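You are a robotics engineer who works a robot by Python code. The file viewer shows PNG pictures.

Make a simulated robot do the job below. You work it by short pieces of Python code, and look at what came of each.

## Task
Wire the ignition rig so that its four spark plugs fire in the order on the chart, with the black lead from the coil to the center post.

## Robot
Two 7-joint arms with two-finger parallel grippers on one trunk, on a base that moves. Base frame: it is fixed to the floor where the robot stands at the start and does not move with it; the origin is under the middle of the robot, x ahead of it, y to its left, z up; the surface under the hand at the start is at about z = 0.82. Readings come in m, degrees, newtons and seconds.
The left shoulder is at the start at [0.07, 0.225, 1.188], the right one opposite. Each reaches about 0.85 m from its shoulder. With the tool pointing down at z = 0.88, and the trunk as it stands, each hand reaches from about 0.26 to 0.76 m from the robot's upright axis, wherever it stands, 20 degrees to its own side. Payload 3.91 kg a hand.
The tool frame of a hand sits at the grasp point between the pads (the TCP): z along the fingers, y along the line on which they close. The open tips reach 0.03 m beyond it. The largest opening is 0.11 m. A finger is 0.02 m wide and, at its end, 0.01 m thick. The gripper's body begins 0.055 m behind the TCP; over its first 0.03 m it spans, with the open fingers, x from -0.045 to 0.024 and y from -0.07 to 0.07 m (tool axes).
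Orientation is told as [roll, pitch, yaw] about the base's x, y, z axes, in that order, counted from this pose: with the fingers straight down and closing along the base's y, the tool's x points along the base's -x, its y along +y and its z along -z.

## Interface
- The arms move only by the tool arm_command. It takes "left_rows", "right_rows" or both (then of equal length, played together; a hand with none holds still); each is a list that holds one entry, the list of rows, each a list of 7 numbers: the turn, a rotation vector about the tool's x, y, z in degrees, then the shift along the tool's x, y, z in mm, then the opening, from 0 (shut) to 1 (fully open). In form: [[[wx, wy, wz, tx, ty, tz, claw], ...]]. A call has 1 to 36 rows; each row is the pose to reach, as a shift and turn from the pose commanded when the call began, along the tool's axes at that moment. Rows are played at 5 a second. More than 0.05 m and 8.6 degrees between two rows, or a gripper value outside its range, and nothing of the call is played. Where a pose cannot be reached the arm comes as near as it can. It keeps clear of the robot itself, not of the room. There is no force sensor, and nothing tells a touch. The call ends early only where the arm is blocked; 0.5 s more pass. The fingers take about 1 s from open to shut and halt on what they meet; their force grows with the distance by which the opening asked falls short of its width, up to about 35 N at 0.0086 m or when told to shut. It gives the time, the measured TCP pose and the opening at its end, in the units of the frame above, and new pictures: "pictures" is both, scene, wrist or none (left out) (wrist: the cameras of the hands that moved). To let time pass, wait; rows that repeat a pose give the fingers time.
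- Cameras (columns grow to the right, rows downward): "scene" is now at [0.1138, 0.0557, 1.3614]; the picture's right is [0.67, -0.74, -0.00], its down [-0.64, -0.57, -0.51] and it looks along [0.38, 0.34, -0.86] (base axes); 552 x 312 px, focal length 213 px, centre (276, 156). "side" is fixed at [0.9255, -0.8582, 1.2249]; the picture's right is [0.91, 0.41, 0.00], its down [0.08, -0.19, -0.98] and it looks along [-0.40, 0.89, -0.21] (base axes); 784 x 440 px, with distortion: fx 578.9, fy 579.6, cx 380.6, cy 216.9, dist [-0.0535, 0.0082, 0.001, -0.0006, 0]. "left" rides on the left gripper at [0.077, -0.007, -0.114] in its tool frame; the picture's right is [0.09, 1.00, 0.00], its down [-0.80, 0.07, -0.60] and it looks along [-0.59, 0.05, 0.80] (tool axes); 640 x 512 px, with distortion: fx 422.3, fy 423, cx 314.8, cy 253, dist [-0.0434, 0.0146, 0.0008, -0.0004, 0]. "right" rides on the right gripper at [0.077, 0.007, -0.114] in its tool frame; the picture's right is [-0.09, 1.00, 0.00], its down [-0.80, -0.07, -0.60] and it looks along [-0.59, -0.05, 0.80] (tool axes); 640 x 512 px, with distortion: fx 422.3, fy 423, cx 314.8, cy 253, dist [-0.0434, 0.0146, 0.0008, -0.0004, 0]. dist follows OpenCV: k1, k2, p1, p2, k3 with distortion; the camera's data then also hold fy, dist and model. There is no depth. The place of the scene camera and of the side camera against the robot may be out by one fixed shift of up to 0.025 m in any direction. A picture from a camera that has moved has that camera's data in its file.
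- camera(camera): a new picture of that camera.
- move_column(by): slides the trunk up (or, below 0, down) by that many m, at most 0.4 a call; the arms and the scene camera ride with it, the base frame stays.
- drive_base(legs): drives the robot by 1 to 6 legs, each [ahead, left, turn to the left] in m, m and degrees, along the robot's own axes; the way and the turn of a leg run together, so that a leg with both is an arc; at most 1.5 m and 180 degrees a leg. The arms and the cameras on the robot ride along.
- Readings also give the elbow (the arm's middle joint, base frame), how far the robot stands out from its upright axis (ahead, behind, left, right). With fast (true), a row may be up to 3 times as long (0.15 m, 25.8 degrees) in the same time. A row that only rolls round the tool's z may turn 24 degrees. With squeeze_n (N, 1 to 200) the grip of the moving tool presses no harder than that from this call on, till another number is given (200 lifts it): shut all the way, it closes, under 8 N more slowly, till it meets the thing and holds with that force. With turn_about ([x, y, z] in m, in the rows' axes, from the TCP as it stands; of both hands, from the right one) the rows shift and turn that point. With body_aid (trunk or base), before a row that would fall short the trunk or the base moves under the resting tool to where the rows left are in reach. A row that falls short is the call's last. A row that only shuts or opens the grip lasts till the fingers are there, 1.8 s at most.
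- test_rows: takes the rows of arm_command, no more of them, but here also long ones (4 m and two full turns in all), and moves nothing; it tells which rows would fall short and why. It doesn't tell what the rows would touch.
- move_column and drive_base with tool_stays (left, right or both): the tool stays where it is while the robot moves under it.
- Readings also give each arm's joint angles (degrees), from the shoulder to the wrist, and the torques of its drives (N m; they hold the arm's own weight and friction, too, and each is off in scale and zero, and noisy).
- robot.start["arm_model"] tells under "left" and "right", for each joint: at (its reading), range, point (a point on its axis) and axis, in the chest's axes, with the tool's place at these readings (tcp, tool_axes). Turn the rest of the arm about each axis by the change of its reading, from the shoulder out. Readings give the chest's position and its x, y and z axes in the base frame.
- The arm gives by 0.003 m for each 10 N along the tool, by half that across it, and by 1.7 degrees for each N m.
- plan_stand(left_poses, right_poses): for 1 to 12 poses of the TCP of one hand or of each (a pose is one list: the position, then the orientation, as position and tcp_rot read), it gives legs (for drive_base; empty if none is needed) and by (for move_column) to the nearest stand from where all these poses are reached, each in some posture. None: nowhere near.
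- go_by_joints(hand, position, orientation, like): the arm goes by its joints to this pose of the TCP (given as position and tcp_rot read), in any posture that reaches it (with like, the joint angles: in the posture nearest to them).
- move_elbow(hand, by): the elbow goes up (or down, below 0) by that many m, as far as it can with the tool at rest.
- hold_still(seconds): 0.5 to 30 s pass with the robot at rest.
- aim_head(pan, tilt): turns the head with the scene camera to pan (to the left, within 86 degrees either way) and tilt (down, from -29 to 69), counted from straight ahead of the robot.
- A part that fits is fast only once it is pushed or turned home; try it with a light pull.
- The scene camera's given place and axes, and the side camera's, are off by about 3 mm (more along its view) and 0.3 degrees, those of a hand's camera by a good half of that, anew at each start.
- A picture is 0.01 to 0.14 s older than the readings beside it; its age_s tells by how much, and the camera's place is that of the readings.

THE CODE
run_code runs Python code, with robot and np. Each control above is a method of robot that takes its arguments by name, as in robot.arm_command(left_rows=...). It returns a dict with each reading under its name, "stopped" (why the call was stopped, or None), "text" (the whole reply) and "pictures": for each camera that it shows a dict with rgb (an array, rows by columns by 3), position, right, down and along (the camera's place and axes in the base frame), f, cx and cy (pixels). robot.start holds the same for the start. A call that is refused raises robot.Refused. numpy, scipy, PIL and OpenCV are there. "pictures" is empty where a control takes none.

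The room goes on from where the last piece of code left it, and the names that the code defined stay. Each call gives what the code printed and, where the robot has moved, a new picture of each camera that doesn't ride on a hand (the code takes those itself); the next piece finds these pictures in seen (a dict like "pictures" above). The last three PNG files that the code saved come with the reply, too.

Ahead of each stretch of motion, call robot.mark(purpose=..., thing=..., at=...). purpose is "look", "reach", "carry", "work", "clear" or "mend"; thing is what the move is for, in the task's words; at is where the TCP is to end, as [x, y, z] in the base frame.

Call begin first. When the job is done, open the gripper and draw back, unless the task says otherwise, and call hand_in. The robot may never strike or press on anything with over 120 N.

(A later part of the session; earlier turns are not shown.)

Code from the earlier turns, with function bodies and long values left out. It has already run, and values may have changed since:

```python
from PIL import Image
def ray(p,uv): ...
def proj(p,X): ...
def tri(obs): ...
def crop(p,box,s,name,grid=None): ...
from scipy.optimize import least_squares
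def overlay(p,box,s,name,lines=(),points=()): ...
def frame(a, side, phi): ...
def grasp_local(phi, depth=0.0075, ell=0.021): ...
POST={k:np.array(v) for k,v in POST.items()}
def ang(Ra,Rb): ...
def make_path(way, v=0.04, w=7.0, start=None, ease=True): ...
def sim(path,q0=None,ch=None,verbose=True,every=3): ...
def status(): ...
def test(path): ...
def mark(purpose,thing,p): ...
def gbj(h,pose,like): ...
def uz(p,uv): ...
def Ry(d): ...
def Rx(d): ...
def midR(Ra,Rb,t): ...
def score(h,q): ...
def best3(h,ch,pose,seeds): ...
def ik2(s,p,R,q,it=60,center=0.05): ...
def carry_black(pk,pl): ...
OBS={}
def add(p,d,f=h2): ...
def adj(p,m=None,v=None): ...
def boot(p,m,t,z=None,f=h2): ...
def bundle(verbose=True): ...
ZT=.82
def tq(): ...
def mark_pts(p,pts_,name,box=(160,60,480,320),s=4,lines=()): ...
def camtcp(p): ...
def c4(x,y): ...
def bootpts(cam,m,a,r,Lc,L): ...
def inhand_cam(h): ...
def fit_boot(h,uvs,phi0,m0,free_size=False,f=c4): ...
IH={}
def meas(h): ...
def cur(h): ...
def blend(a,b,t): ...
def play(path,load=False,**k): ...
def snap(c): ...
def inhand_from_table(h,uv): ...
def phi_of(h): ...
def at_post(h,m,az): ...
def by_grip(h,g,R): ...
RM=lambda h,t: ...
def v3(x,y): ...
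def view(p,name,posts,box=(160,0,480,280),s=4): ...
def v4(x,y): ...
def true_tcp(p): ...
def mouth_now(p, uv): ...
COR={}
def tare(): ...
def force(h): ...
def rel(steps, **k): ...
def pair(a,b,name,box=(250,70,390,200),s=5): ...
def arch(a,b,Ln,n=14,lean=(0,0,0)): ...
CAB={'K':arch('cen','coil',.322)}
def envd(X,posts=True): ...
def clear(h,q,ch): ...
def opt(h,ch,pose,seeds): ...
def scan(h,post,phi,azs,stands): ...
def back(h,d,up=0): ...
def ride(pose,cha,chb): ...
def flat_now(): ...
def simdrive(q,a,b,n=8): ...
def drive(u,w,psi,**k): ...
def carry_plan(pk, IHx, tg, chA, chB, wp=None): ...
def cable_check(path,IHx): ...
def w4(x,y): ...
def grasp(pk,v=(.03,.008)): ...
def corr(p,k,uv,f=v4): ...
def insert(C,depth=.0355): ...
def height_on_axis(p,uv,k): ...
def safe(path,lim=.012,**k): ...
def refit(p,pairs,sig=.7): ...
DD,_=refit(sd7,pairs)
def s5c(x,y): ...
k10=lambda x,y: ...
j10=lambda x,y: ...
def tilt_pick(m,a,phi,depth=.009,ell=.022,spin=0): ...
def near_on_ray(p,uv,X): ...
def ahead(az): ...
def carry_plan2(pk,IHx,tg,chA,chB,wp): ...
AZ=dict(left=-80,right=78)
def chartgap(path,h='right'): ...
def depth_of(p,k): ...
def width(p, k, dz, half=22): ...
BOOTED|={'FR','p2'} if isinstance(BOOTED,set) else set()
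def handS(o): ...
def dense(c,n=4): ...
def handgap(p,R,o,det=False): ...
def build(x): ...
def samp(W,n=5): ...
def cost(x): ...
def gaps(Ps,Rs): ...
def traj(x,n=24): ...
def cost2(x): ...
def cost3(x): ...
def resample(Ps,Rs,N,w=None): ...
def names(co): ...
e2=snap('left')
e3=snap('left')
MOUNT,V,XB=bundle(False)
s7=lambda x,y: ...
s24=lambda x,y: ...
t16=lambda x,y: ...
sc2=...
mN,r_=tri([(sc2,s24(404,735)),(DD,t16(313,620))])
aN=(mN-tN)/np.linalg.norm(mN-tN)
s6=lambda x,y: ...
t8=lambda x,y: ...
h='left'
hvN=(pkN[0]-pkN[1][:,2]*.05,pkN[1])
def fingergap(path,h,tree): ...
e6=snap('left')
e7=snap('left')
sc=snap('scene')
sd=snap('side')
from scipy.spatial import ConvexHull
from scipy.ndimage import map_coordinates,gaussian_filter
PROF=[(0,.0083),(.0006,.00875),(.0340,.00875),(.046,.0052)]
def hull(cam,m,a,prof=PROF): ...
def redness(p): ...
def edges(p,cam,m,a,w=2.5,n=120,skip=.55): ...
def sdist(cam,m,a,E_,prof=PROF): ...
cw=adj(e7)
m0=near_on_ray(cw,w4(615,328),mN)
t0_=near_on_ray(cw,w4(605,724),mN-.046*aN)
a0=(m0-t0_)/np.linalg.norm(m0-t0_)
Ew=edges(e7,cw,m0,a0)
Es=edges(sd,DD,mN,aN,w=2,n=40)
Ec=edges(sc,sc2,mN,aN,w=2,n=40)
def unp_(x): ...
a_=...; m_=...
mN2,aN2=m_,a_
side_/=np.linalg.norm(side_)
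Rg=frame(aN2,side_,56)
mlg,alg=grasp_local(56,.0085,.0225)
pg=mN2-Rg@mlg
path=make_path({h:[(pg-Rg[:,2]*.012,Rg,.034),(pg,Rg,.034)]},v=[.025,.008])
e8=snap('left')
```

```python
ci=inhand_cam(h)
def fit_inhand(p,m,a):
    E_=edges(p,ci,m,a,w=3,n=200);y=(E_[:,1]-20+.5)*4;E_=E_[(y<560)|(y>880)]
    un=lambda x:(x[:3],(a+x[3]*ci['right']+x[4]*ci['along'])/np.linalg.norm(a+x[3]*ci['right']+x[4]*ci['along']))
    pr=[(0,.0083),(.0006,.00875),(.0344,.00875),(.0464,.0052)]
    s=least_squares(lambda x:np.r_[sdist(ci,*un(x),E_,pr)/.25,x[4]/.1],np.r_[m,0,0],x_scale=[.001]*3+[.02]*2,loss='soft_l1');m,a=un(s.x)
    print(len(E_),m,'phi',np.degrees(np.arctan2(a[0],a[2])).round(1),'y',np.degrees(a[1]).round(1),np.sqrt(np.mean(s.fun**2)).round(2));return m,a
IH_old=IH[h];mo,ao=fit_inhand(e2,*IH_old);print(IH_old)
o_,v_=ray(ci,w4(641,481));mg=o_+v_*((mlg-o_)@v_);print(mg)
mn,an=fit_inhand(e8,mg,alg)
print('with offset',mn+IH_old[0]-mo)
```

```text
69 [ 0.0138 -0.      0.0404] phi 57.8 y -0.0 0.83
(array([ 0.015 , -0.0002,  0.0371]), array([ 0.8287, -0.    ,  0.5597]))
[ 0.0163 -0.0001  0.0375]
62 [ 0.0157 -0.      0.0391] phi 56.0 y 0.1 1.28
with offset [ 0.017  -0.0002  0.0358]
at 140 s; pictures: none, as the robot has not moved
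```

```python
f_=np.radians(55.5);IH[h]=(np.array([.0166,-.0002,.0367]),np.array([np.sin(f_),0,np.cos(f_)]))
CA_=CAB.pop('A',None)
# real shape of the lead from the back left post to plug 3
scB=[s6(*a) for a in[(735,490),(700,440),(665,380),(648,320),(670,260),(720,195)]]
sdB=dense(np.array([t8(*a) for a in[(548,730),(552,600),(552,470),(590,375),(620,260),(670,200),(720,185)]]),10)
cB=[]
for uv in scB:
    rr=[tri([(sc2,uv),(DD,b)]) for b in sdB];j=int(np.argmin([r[1][0] for r in rr]));cB.append(rr[j][0]);print(rr[j][0].round(3),rr[j][1])
print(CAB['B'][::3].round(3))
CAB['B2']=dense(np.array(cB),3)
AZ[h]=-76
hv=at_post(h,POST['FL']+[0,0,.012],AZ[h]);Ra=cur(h)[1]
g0=cur(h)[0]+Ra@(IH[h][0]-.022*IH[h][1]);print(g0,hv[0],ang(Ra,hv[1]))
way={h:[by_grip(h,g0+[.008,-.008,.035],midR(Ra,hv[1],.1))+(0,),by_grip(h,[.405,.50,.955],midR(Ra,hv[1],.6))+(0,),by_grip(h,[.432,.41,.995],midR(Ra,hv[1],.97))+(0,),
        at_post(h,POST['FL']+[-.001,.005,.024],AZ[h])+(0,),hv+(0,)]}
path=make_path(way,v=[.025,.04,.04,.025,.011],w=7.5)
sim(path,every=1);chartgap(path,'left');test(path)
print([round(float(np.linalg.norm(p+R@(IH[h][0]-.046*IH[h][1])-POST['p1']-[0,0,.018])),3) for p,R,o in path[h]])
fin=at_post(h,POST['FL']+[0,0,-.034],AZ[h]);q_=sim(path,verbose=False);sim({h:[fin+(0,)]},q0=q_)
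```

```text
[0.496 0.361 0.97 ] [0.5, 0.5]
[0.496 0.373 1.016] [0.3, 0.3]
[0.502 0.385 1.054] [0.1, 0.1]
[0.512 0.389 1.085] [0.2, 0.2]
[0.523 0.378 1.112] [0.6, 0.6]
[0.544 0.359 1.129] [0.2, 0.2]
[[0.494 0.361 0.961]
 [0.497 0.359 1.03 ]
 [0.508 0.352 1.092]
 [0.522 0.344 1.13 ]
 [0.541 0.331 1.155]
 [0.558 0.32  1.16 ]
 [0.578 0.308 1.146]
 [0.592 0.299 1.117]
 [0.604 0.291 1.062]
 [0.608 0.289 0.984]]
[0.3438 0.5842 0.842 ] [0.4366 0.3806 0.9879] 39.716736494500886
 0 l [ 35  88 -85 113 -26   4  53] e0 0.088 rods aa 0.550
 1 l [ 36  91 -83 116 -28   7  52] e0 0.086 rods aa 0.550
 2 l [ 38  91 -80 118 -29  12  50] e0 0.091 rods aa 0.550
 3 l [ 40  88 -77 119 -30  15  49] e0 0.115 rods aa 0.550
 4 l [ 42  85 -76 120 -30  17  48] e0 0.124 chart aa 0.527
 5 l [ 43  81 -74 120 -30  17  47] e0 0.096 chart aa 0.491
 6 l [ 43  75 -74 120 -29  16  46] e0 0.072 chart aa 0.461
 7 l [ 43  70 -74 119 -29  12  46] e0 0.051 chart aa 0.433
 8 l [ 42  68 -74 118 -29  11  45] e0 0.043 chart aa 0.426
 9 l [ 41  67 -74 117 -29  11  44] e0 0.040 chart aa 0.426
N 10 {'left': (np.float64(0.04), 'chart', 9), 'right': (9, '')} armarm 0.426
chart gap [0.19  0.187 0.173 0.149 0.124 0.096 0.072 0.051 0.043 0.04 ]
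every row is in reach
[0.29, 0.272, 0.24, 0.208, 0.191, 0.187, 0.192, 0.201, 0.203, 0.203]
N 10 {'left': (np.float64(0.04), 'chart', 9), 'right': (9, '')} armarm 0.426
 0 l [ 38  63 -77 110 -26  11  39] e0 0.045 chart aa 0.436
N 1 {'left': (np.float64(0.045), 'chart', 0), 'right': (9, '')} armarm 0.436
at 140 s; pictures: scene, side
```

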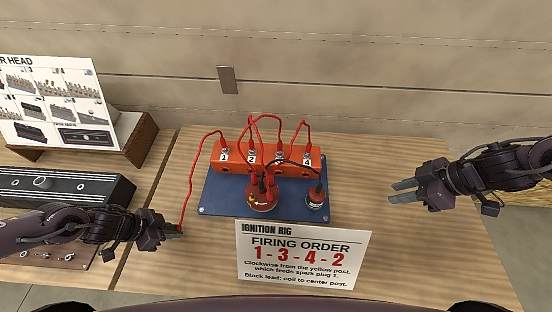

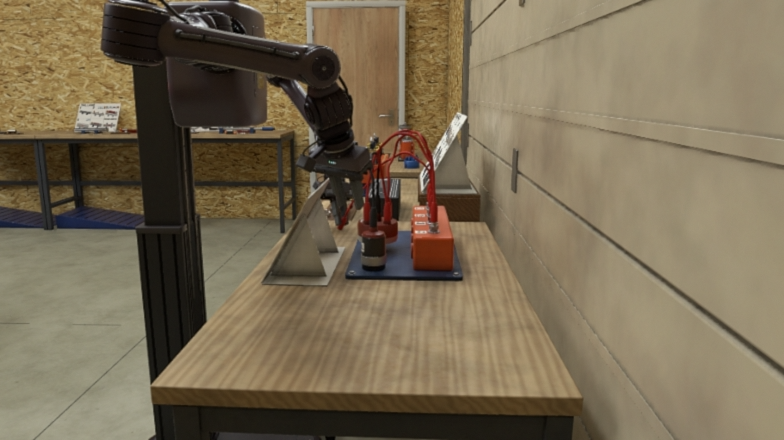

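```python
mark('carry','free boot of the last red lead to the yellow post',hv[0])
safe(path)
e9=snap('left');view(e9,'a.png',['FL'])
sc=snap('scene');sd=snap('side')
crop(sc,(170,90,320,240),6,'b.png');crop(e9,(290,70,350,150),14,'c.png')
```

```text
least clearance 0.04 ('left', 9, 'chart')
left err mm [ 1.9 -1.4 -0.2] deg 0.41
t 142.8 stopped None base [0.055 0.267 4.374] chest z 1.337
left [0.4373 0.3802 0.9878] open 0.0165 q [47.7, 68.0, -81.6, 117.4, -25.9, 11.0, 46.0] elbow [0.19 0.77 1.25]
right [ 0.4302 -0.0215  1.0404] open 0.0313 q [100.0, 99.8, -111.4, 125.1, -61.5, 11.3, 57.5] elbow [ 0.13 -0.25  1.33]
{'left': [9.76, 5.41, 7.16, 4.31, 1.14, 0.43, -0.09], 'right': [5.27, -0.73, 7.14, 0.99, 0.58, 0.33, 0.05]}
at 143 s; pictures: scene, side, a.png, b.png, c.png
```

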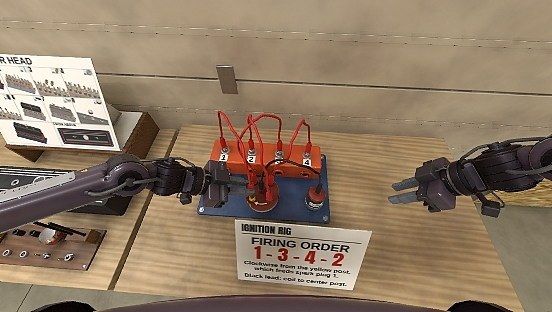

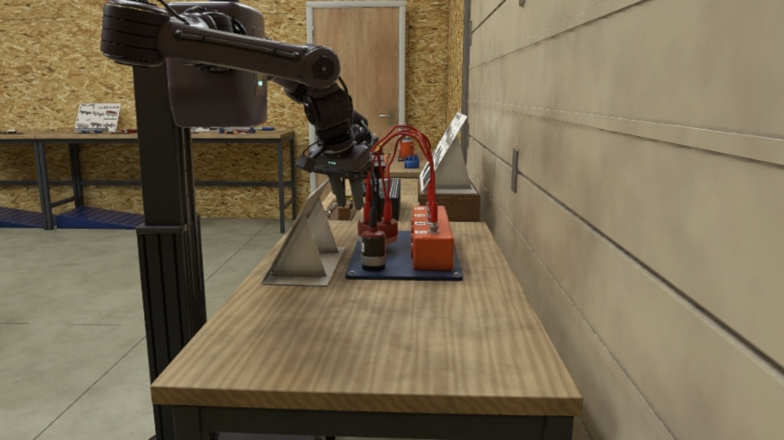

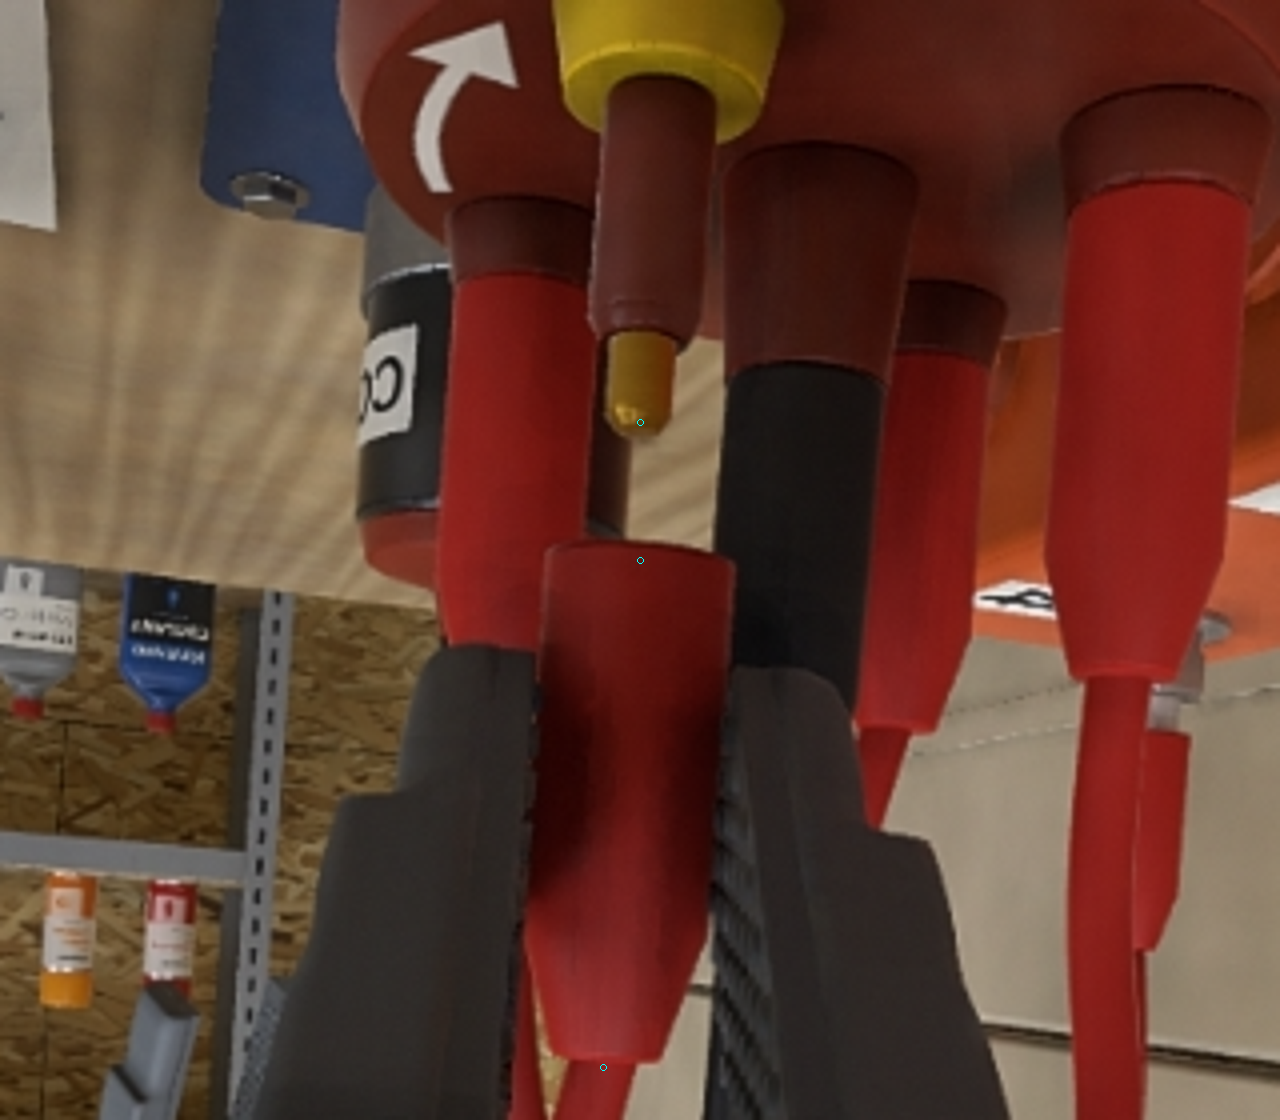

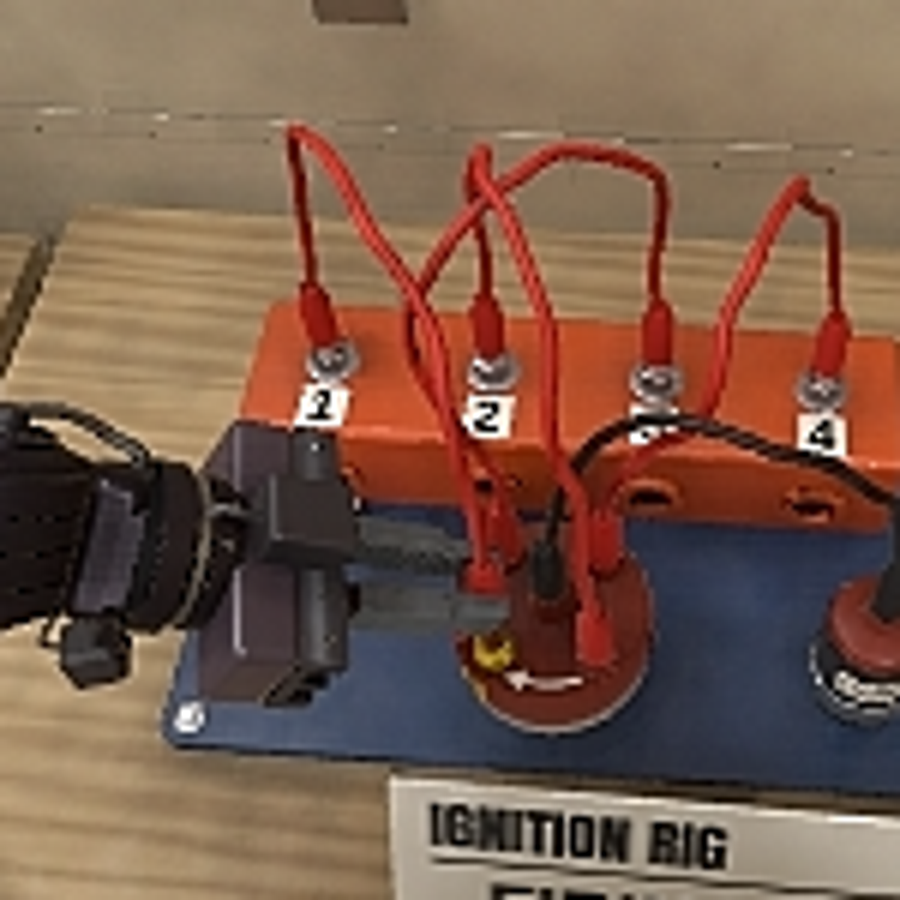

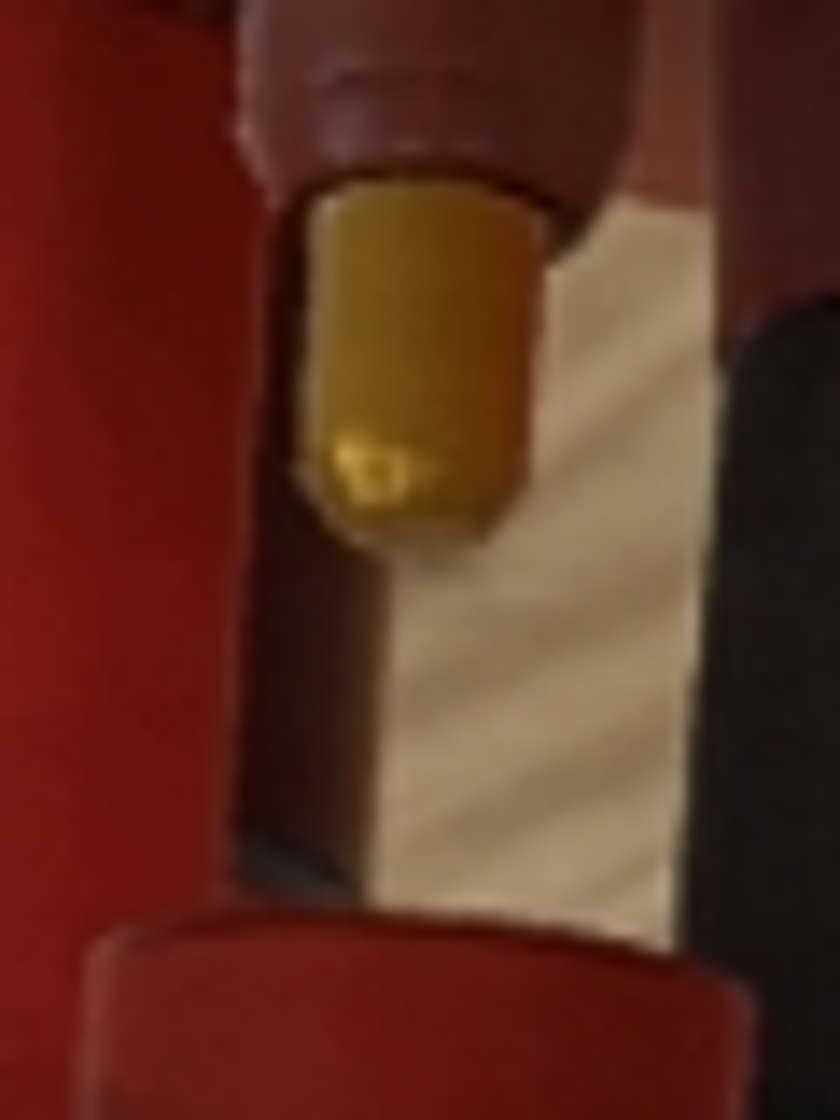

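```python
add(e9,{'FL':(639.4,409)},v4)
print(proj(adj(e9),[XB['boltFR']]),v4(271,200))
MOUNT,V,XB=bundle(False)
for k in POST:
    if k in XB: POST[k]=XB[k]
print(len(OBS['FL']),POST['FL'],(POST['BL']+POST['FR']-POST['BR']))
corr(e9,'FL',(641,561))
def wid(p,y0,y1,xa,xb,chn):
    out=[]
    for y in range(y0,y1):
        r=p['rgb'][y].astype(float)@np.array(chn);e=[]
        for x in(xa,xb):
            xs=np.linspace(x-2.5,x+2.5,51);v=map_coordinates(r,[xs],order=3);g=np.abs(np.gradient(v));wg=np.clip(g-.5*g.max(),0,None);e.append(wg@xs/wg.sum())
        out.append(e[1]-e[0])
    return np.round(out,2)
print('p1 term',wid(e3,100,106,306.3,321.8,(.3,.6,.1)),'FL term',wid(e9,92,101,311.6,328,(.3,.6,.1)))
for p_,k in((e3,'p1'),(e9,'FL')):
    c_=adj(p_,None,V[p_['id']]);print(k,((POST[k]-[0,0,.003]-c_['position'])@c_['along']).round(4))
```

```text
[227.5631  50.5006] (227.25, 49.5)
8 [0.4415 0.3604 0.9413] [0.4413 0.3608 0.9415]
left post-mouth mm [ -1.6   1.4 -13.3] axis [-0.0014 -0.005  -1.    ] ml shift [-0.   0.1 -0. ] view shift [ 0.2 -0.2  0.8]
p1 term [15.23 16.26 16.2  16.18 16.05 16.12] FL term [16.85 16.92 16.52 16.37 16.44 16.61 16.58 16.55 16.51]
p1 0.1564
FL 0.1531
at 143 s; pictures: none, as the robot has not moved
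```

```python
mark('work','press the boot onto the yellow post',cur('left')[0]+COR['left']+[0,0,-.036])
insert({'left': COR['left']-.0007*ahead(AZ['left'])}, .0365)
e10=snap('left');view(e10,'a.png',['FL'])
```

```text
left err mm [ 0.3 -1.   8.9] deg 1.16
t 144.7 stopped None base [0.055 0.267 4.374] chest z 1.339
left [0.4355 0.3822 0.938 ] open 0.0165 q [43.6, 64.6, -83.3, 110.9, -22.1, 13.1, 40.5] elbow [0.19 0.77 1.23]
right [ 0.4302 -0.0215  1.0404] open 0.0313 q [99.9, 99.5, -111.5, 124.8, -61.3, 11.3, 57.5] elbow [ 0.14 -0.25  1.33]
{'left': [4.87, 5.54, 1.75, -0.98, -1.05, -1.83, -0.17], 'right': [4.99, -1.57, 6.92, 0.46, 0.81, 0.26, 0.02]}
left force by hand N [  2.7  -2.8 -19.8]
at 145 s; pictures: scene, side, a.png
```

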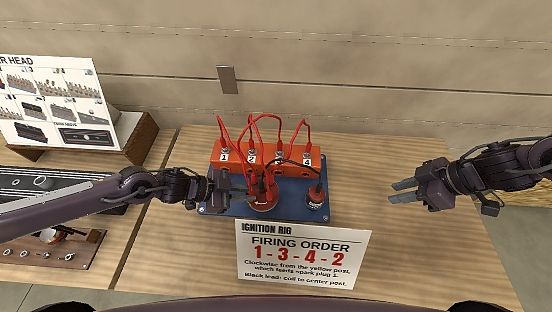

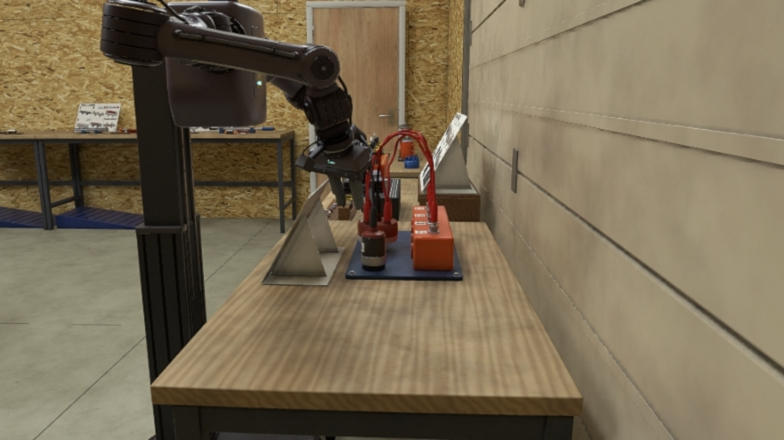

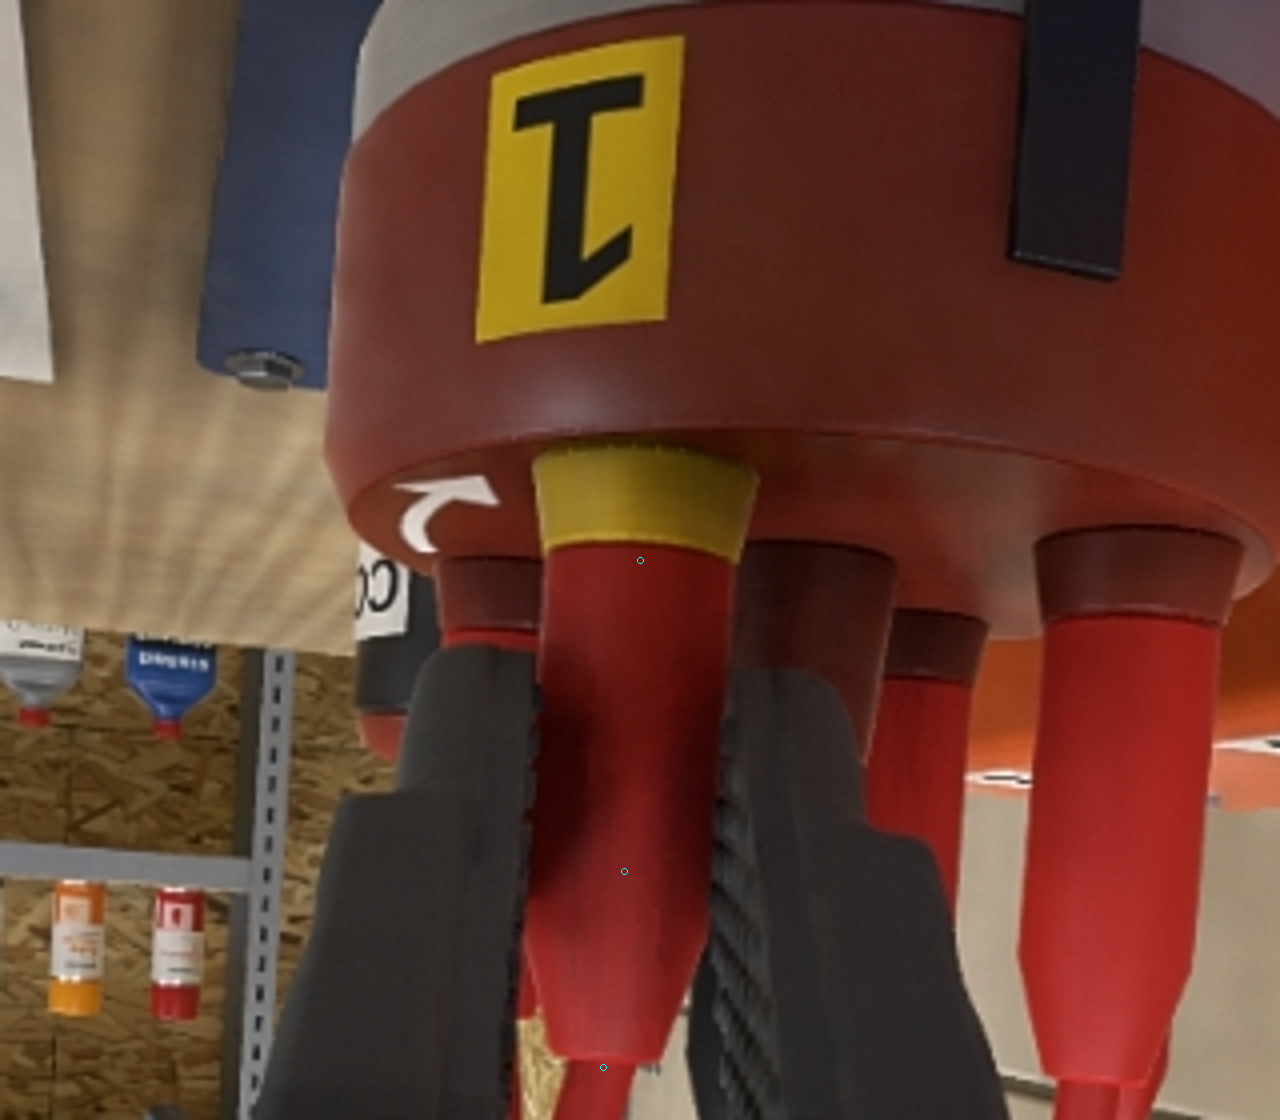

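```python
mark('work','check the boot on the yellow post with a light pull',cur('left')[0]+[0,0,.011])
rel({'left':[([0,0,.005],0),([0,0,.011],0)]},load=True);force('left')
e11=snap('left');pair(e10,e11,'a.png',(240,80,400,300),4)
BOOTED.add('FL');CAB['A']=arch('FL','p1',.425)
Ra=cur(h)[1];stL={h:(cur(h)[0]+[0,0,-.0018],Ra,.029)}
pe=np.array([.385,.585,1.02])
way={h:[(cur(h)[0]-.035*ahead(AZ[h])+[0,0,.012],Ra,.03),(np.array([.405,.49,.99]),Ra,.045),(pe,Ra,.06)]}
path=make_path(way,v=[.022,.04,.04],w=7.5,start=stL)
sim(path,every=1);chartgap(path,'left');test(path)
```

```text
left err mm [ 0.5 -1.5 -1.6] deg 0.14
t 145.3 stopped None base [0.055 0.266 4.374] chest z 1.337
left [0.4355 0.3822 0.949 ] open 0.0165 q [43.9, 65.0, -83.1, 112.0, -23.1, 11.7, 41.2] elbow [0.19 0.77 1.23]
right [ 0.4302 -0.0215  1.0404] open 0.0313 q [100.0, 99.7, -111.4, 125.1, -61.5, 11.3, 57.6] elbow [ 0.13 -0.25  1.32]
{'left': [11.77, 6.4, 8.39, 5.24, 1.54, 0.8, -0.05], 'right': [5.29, -0.46, 7.15, 1.17, 0.56, 0.23, -0.03]}
left force by hand N [-1.1  2.9  5.6]
 0 l [ 44  67 -83 112 -23  13  41] e0 0.047 chart aa 0.445
 1 l [ 43  71 -82 113 -24  16  40] e0 0.061 chart aa 0.465
 2 l [ 43  77 -81 115 -25  21  40] e0 0.089 chart aa 0.496
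 3 l [ 43  85 -80 116 -25  27  38] e0 0.129 chart aa 0.534
 4 l [ 43  90 -79 116 -27  33  36] e0 0.105 rods aa 0.550
 5 l [ 44  95 -78 113 -29  40  34] e0 0.068 rods aa 0.550
 6 l [ 43  97 -78 112 -30  43  33] e0 0.052 rods aa 0.550
N 7 {'left': (np.float64(0.047), 'chart', 0), 'right': (9, '')} armarm 0.445
chart gap [0.047 0.061 0.089 0.129 0.168 0.209 0.228]
every row is in reach
at 145 s; pictures: scene, side, a.png
```

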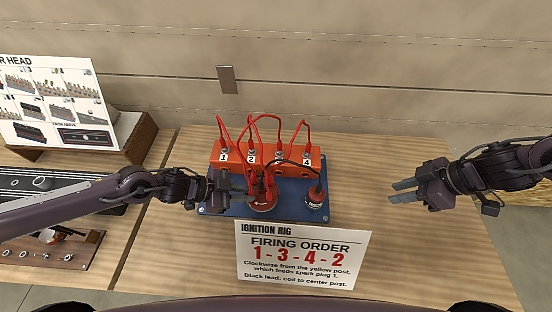

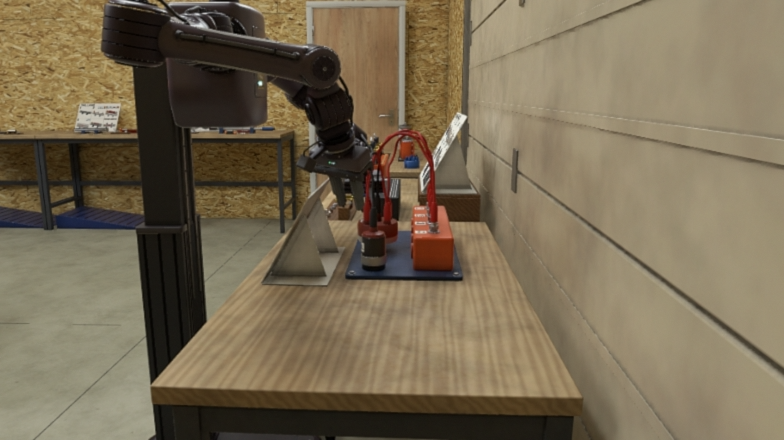

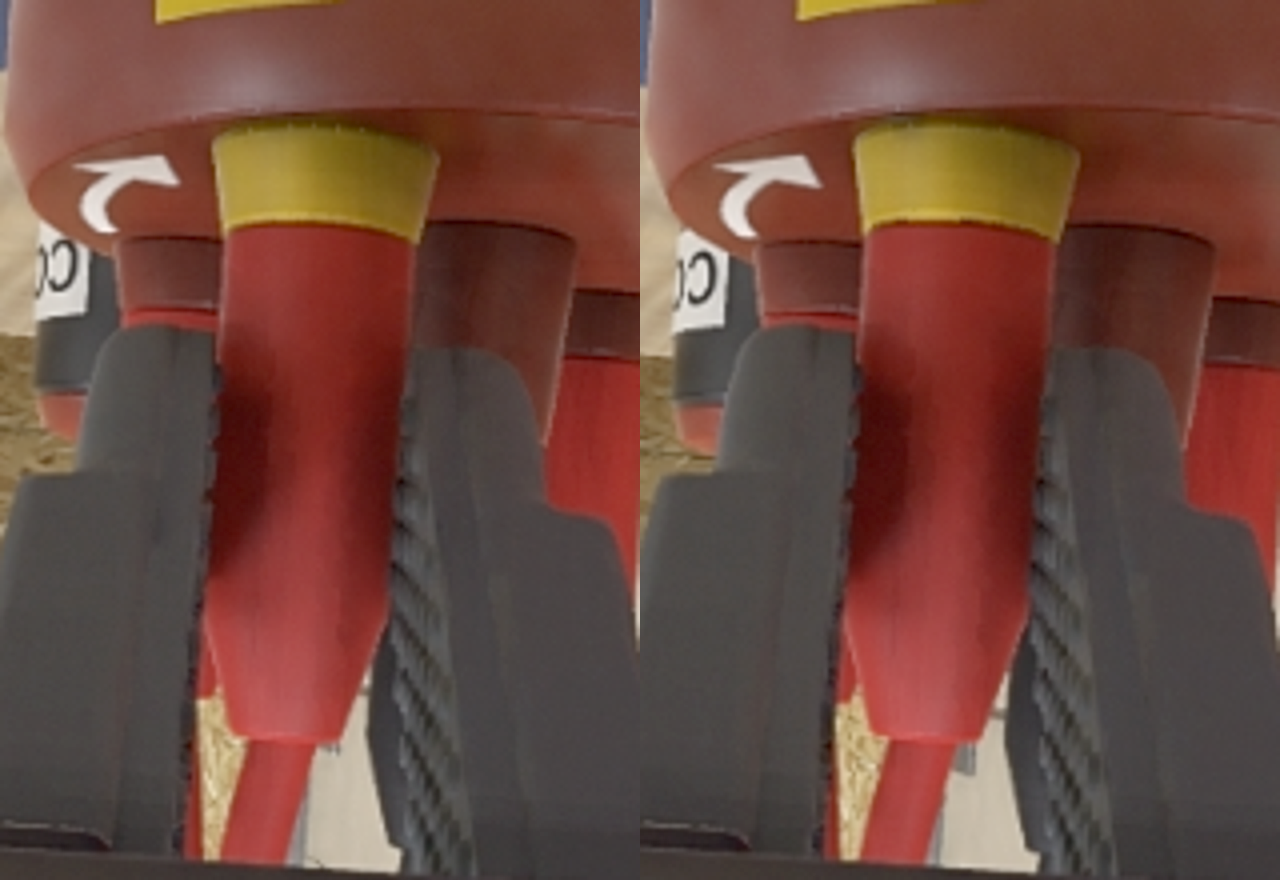

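```python
mark('clear','let go of the last boot and draw back from the rig',pe)
rel({h:[([0,0,-.0018],.029)]},load=True)
safe(path)
fl=snap('left');fr=snap('right');sc=snap('scene');sd=snap('side')
im=Image.fromarray(fl['rgb']).rotate(180);im.resize((1280,1024),Image.BICUBIC).save('a.png')
im=Image.fromarray(fr['rgb']).rotate(180);im.resize((1280,1024),Image.BICUBIC).save('b.png')
crop(sc,(185,100,385,300),6,'c.png')
```

```text
left err mm [-1.3  0.4  2.4] deg 0.05
t 146.3 stopped None base [0.055 0.267 4.374] chest z 1.337
left [0.4355 0.3822 0.9472] open 0.0294 q [43.9, 65.1, -83.1, 112.2, -23.2, 11.5, 41.3] elbow [0.19 0.77 1.24]
right [ 0.4302 -0.0215  1.0404] open 0.0313 q [100.0, 99.8, -111.4, 125.1, -61.5, 11.3, 57.5] elbow [ 0.13 -0.25  1.32]
{'left': [10.17, 4.82, 6.42, 4.02, 0.93, 0.51, -0.08], 'right': [4.54, -1.5, 6.96, 0.55, 0.74, 0.3, 0.03]}
least clearance 0.047 ('left', 0, 'chart')
left err mm [ 0.3 -0.7 -1.4] deg 0.26
t 148.3 stopped None base [0.055 0.267 4.374] chest z 1.337
left [0.3851 0.5848 1.0195] open 0.0598 q [43.3, 96.9, -77.5, 112.8, -29.4, 42.1, 33.1] elbow [0.08 0.79 1.35]
right [ 0.4302 -0.0215  1.0404] open 0.0313 q [100.0, 99.6, -111.4, 125.0, -61.5, 11.3, 57.5] elbow [ 0.13 -0.25  1.32]
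{'left': [5.44, 9.29, 6.44, 1.04, 0.65, 0.43, -0.12], 'right': [5.11, -0.66, 7.04, 1.08, 0.64, 0.24, 0.0]}
at 148 s; pictures: scene, side, a.png, b.png, c.png
```

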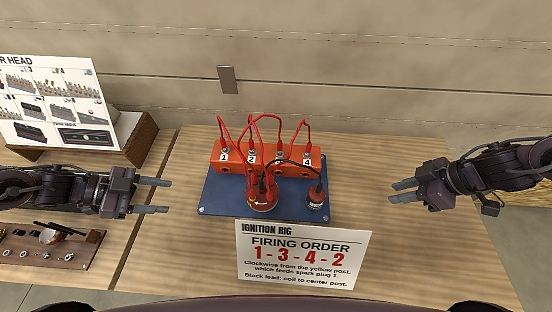

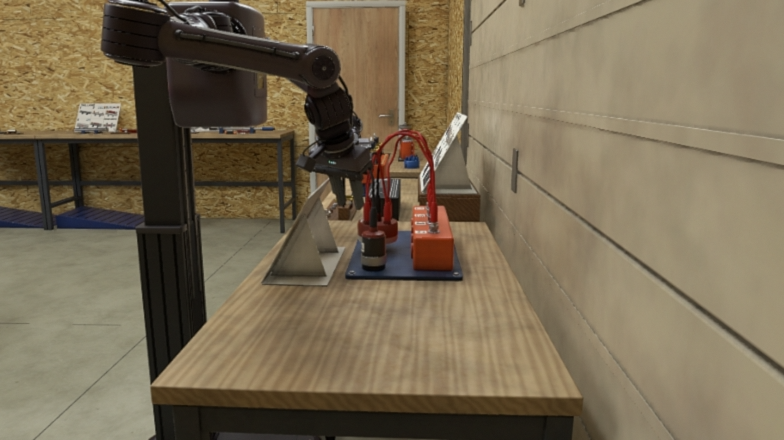

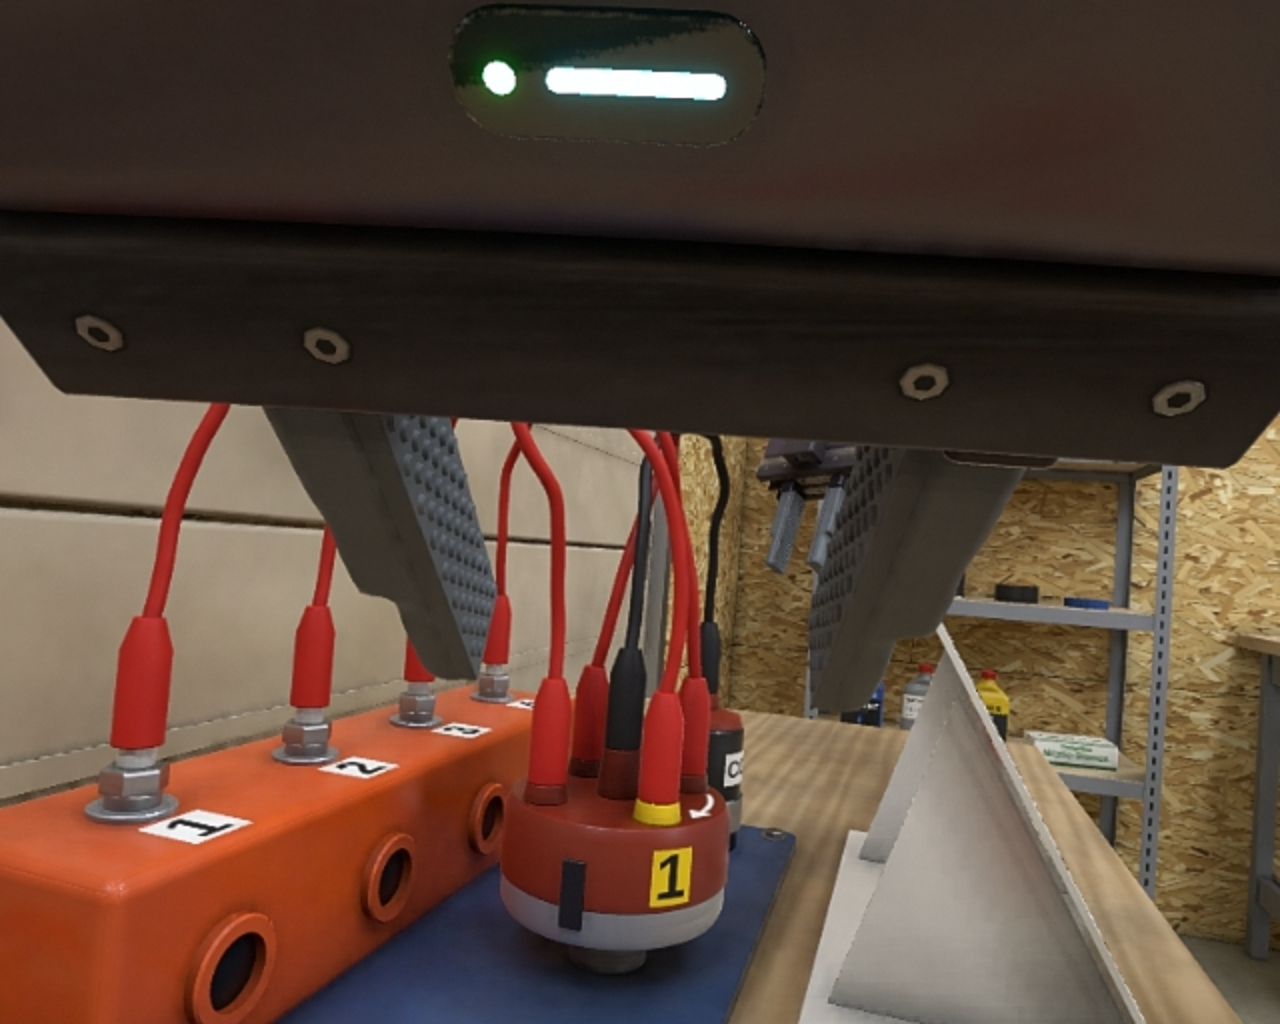

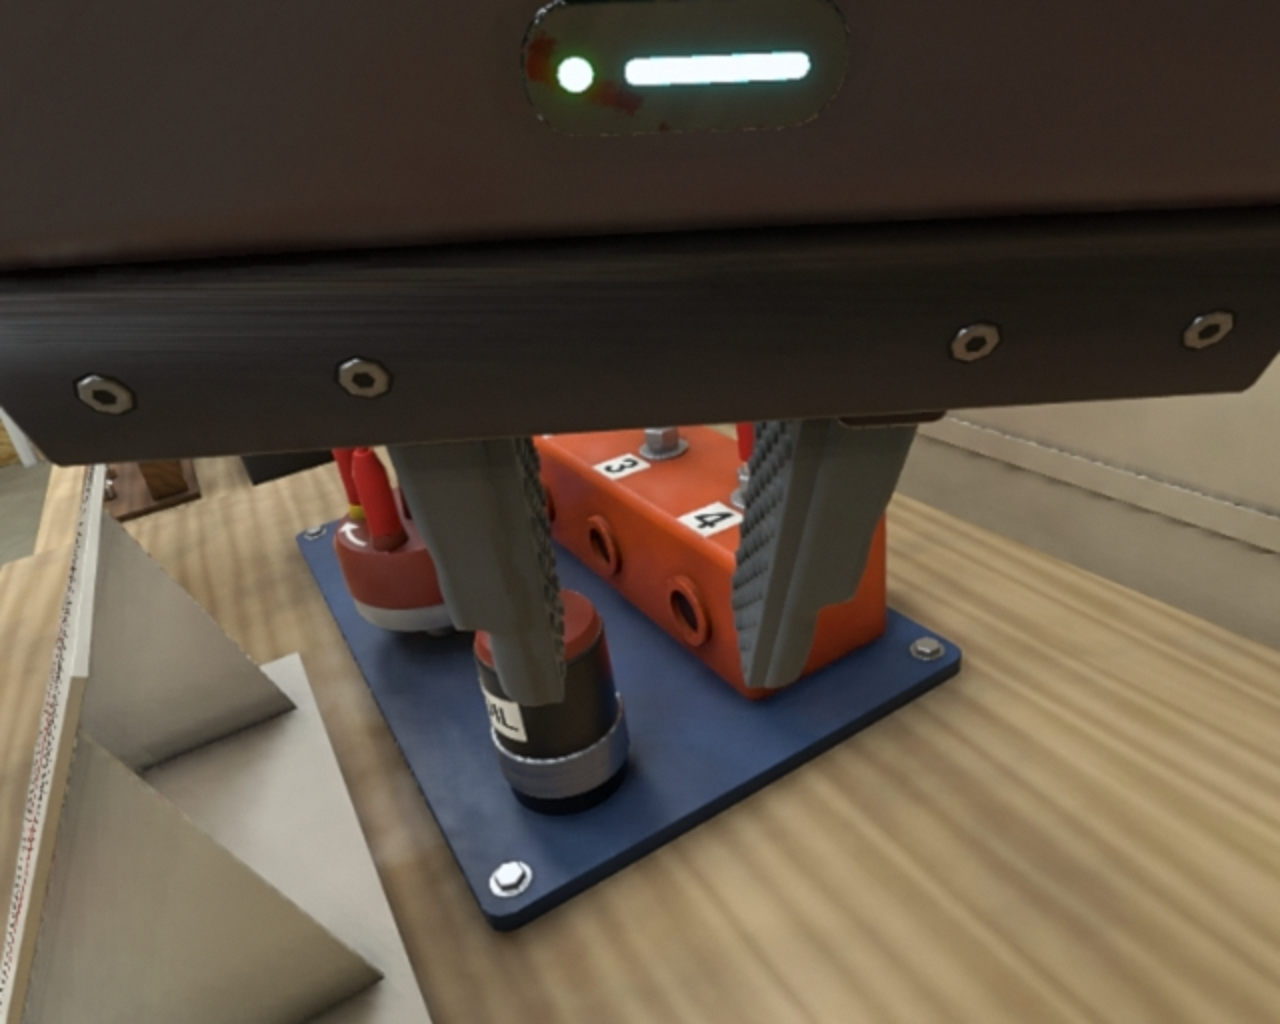

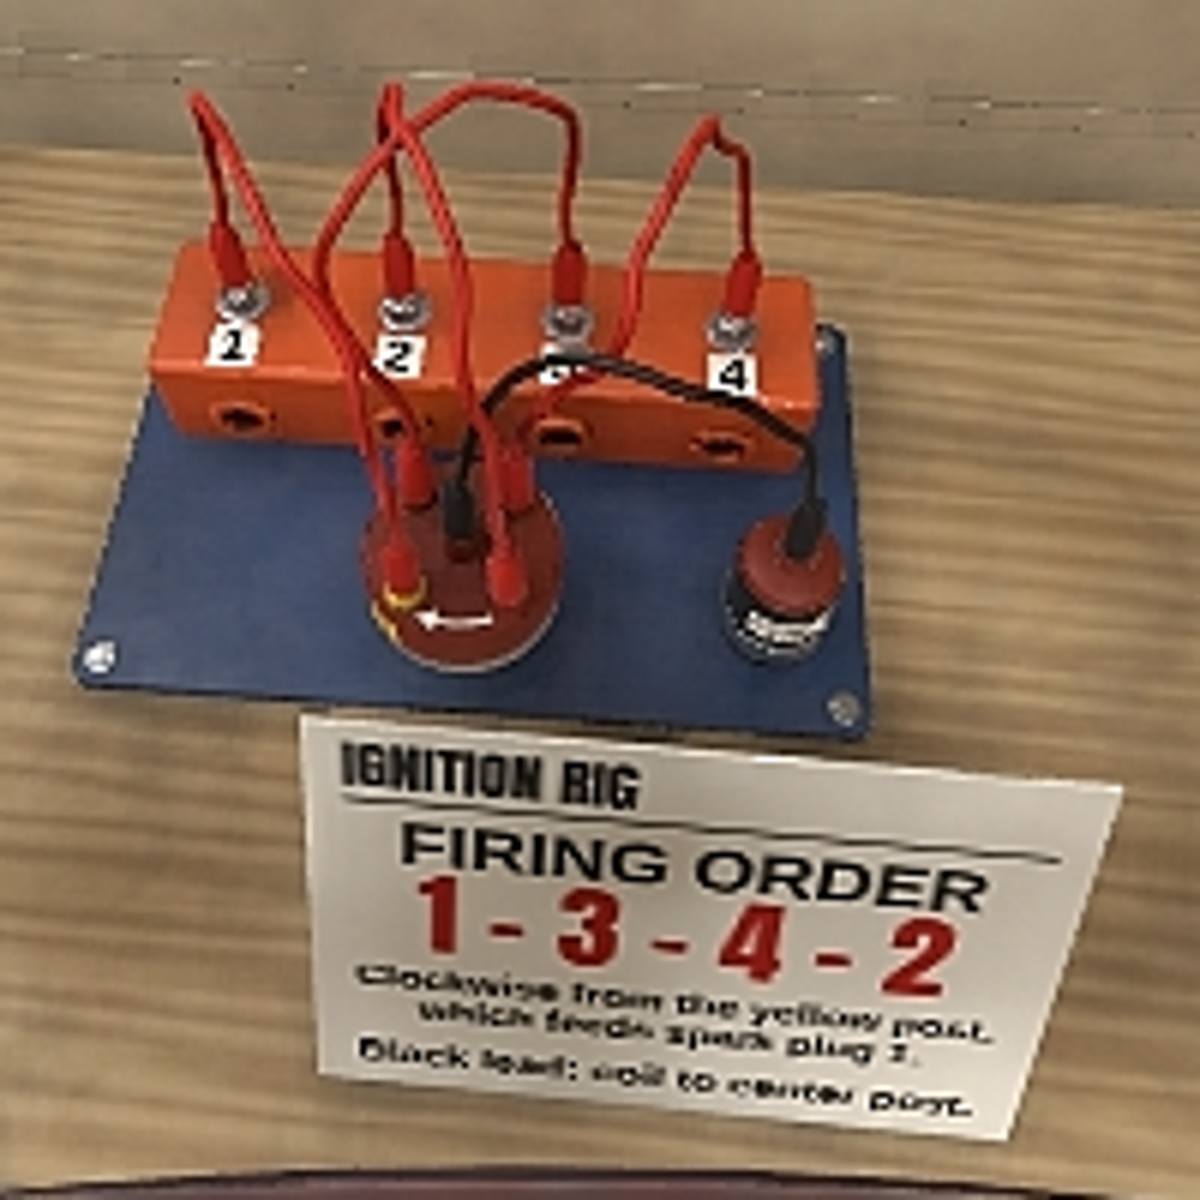

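```python
pts_=[POST[k]+[0,0,dz] for k in POST for dz in(-.028,.018)]
overlay(adj(fl),(260,80,600,230),4,'a.png',(),pts_)
Image.open('a.png').rotate(180).save('a.png')
overlay(DD|{'rgb':sd['rgb']},(345,185,465,275),10,'b.png',(),[POST[k]+[0,0,dz] for k in('coil','p4','BR','FR') for dz in(-.028,.018)])
```

```text
at 148 s; pictures: a.png, b.png
```

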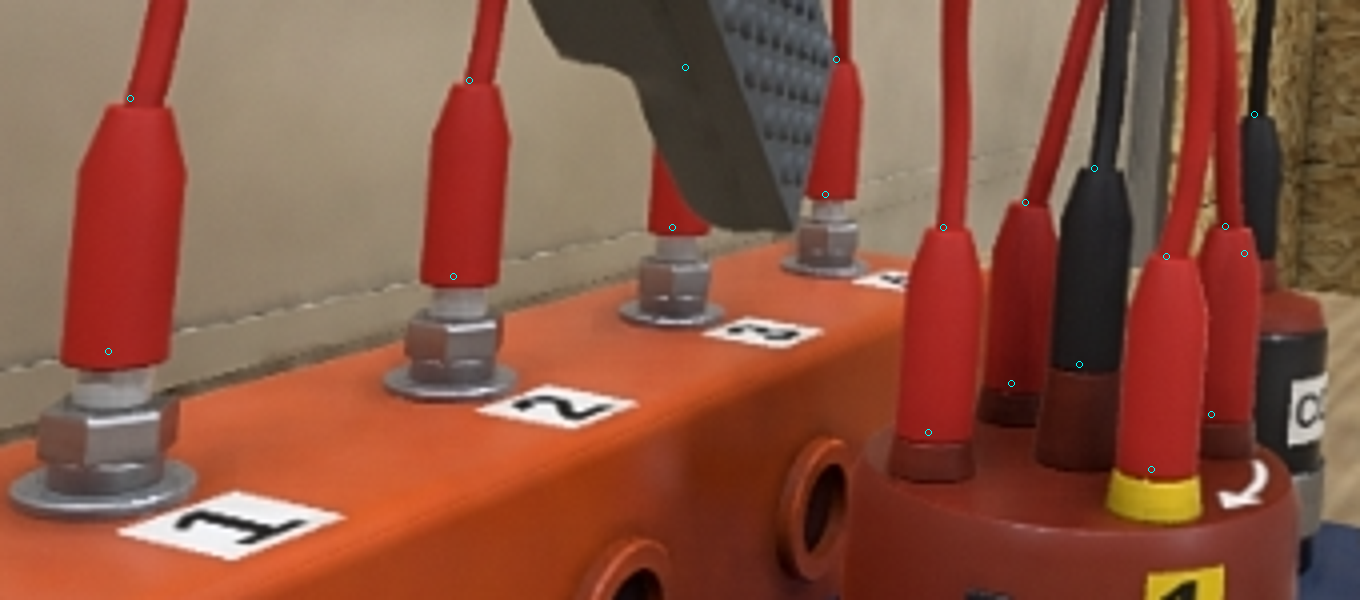

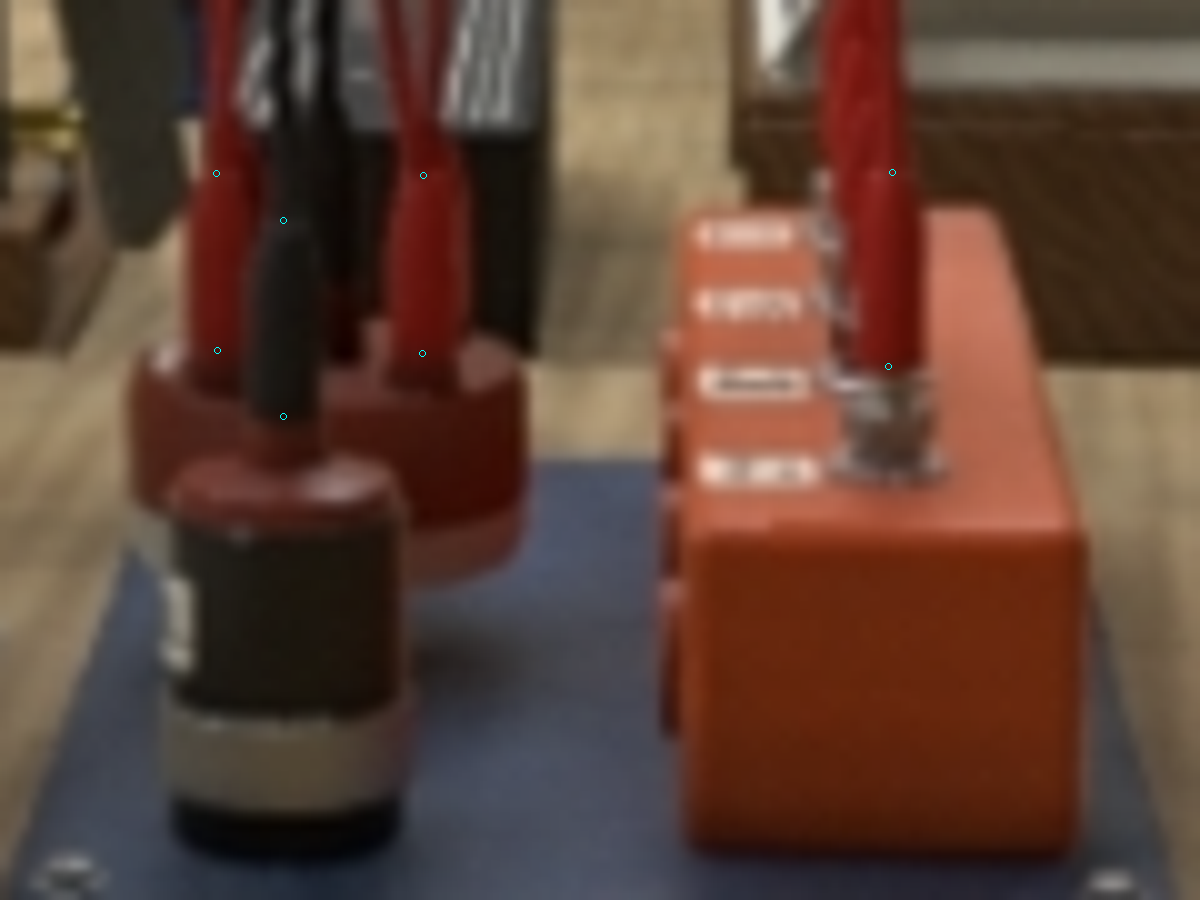

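Request:
hand_in()

```text
Handed in.
```

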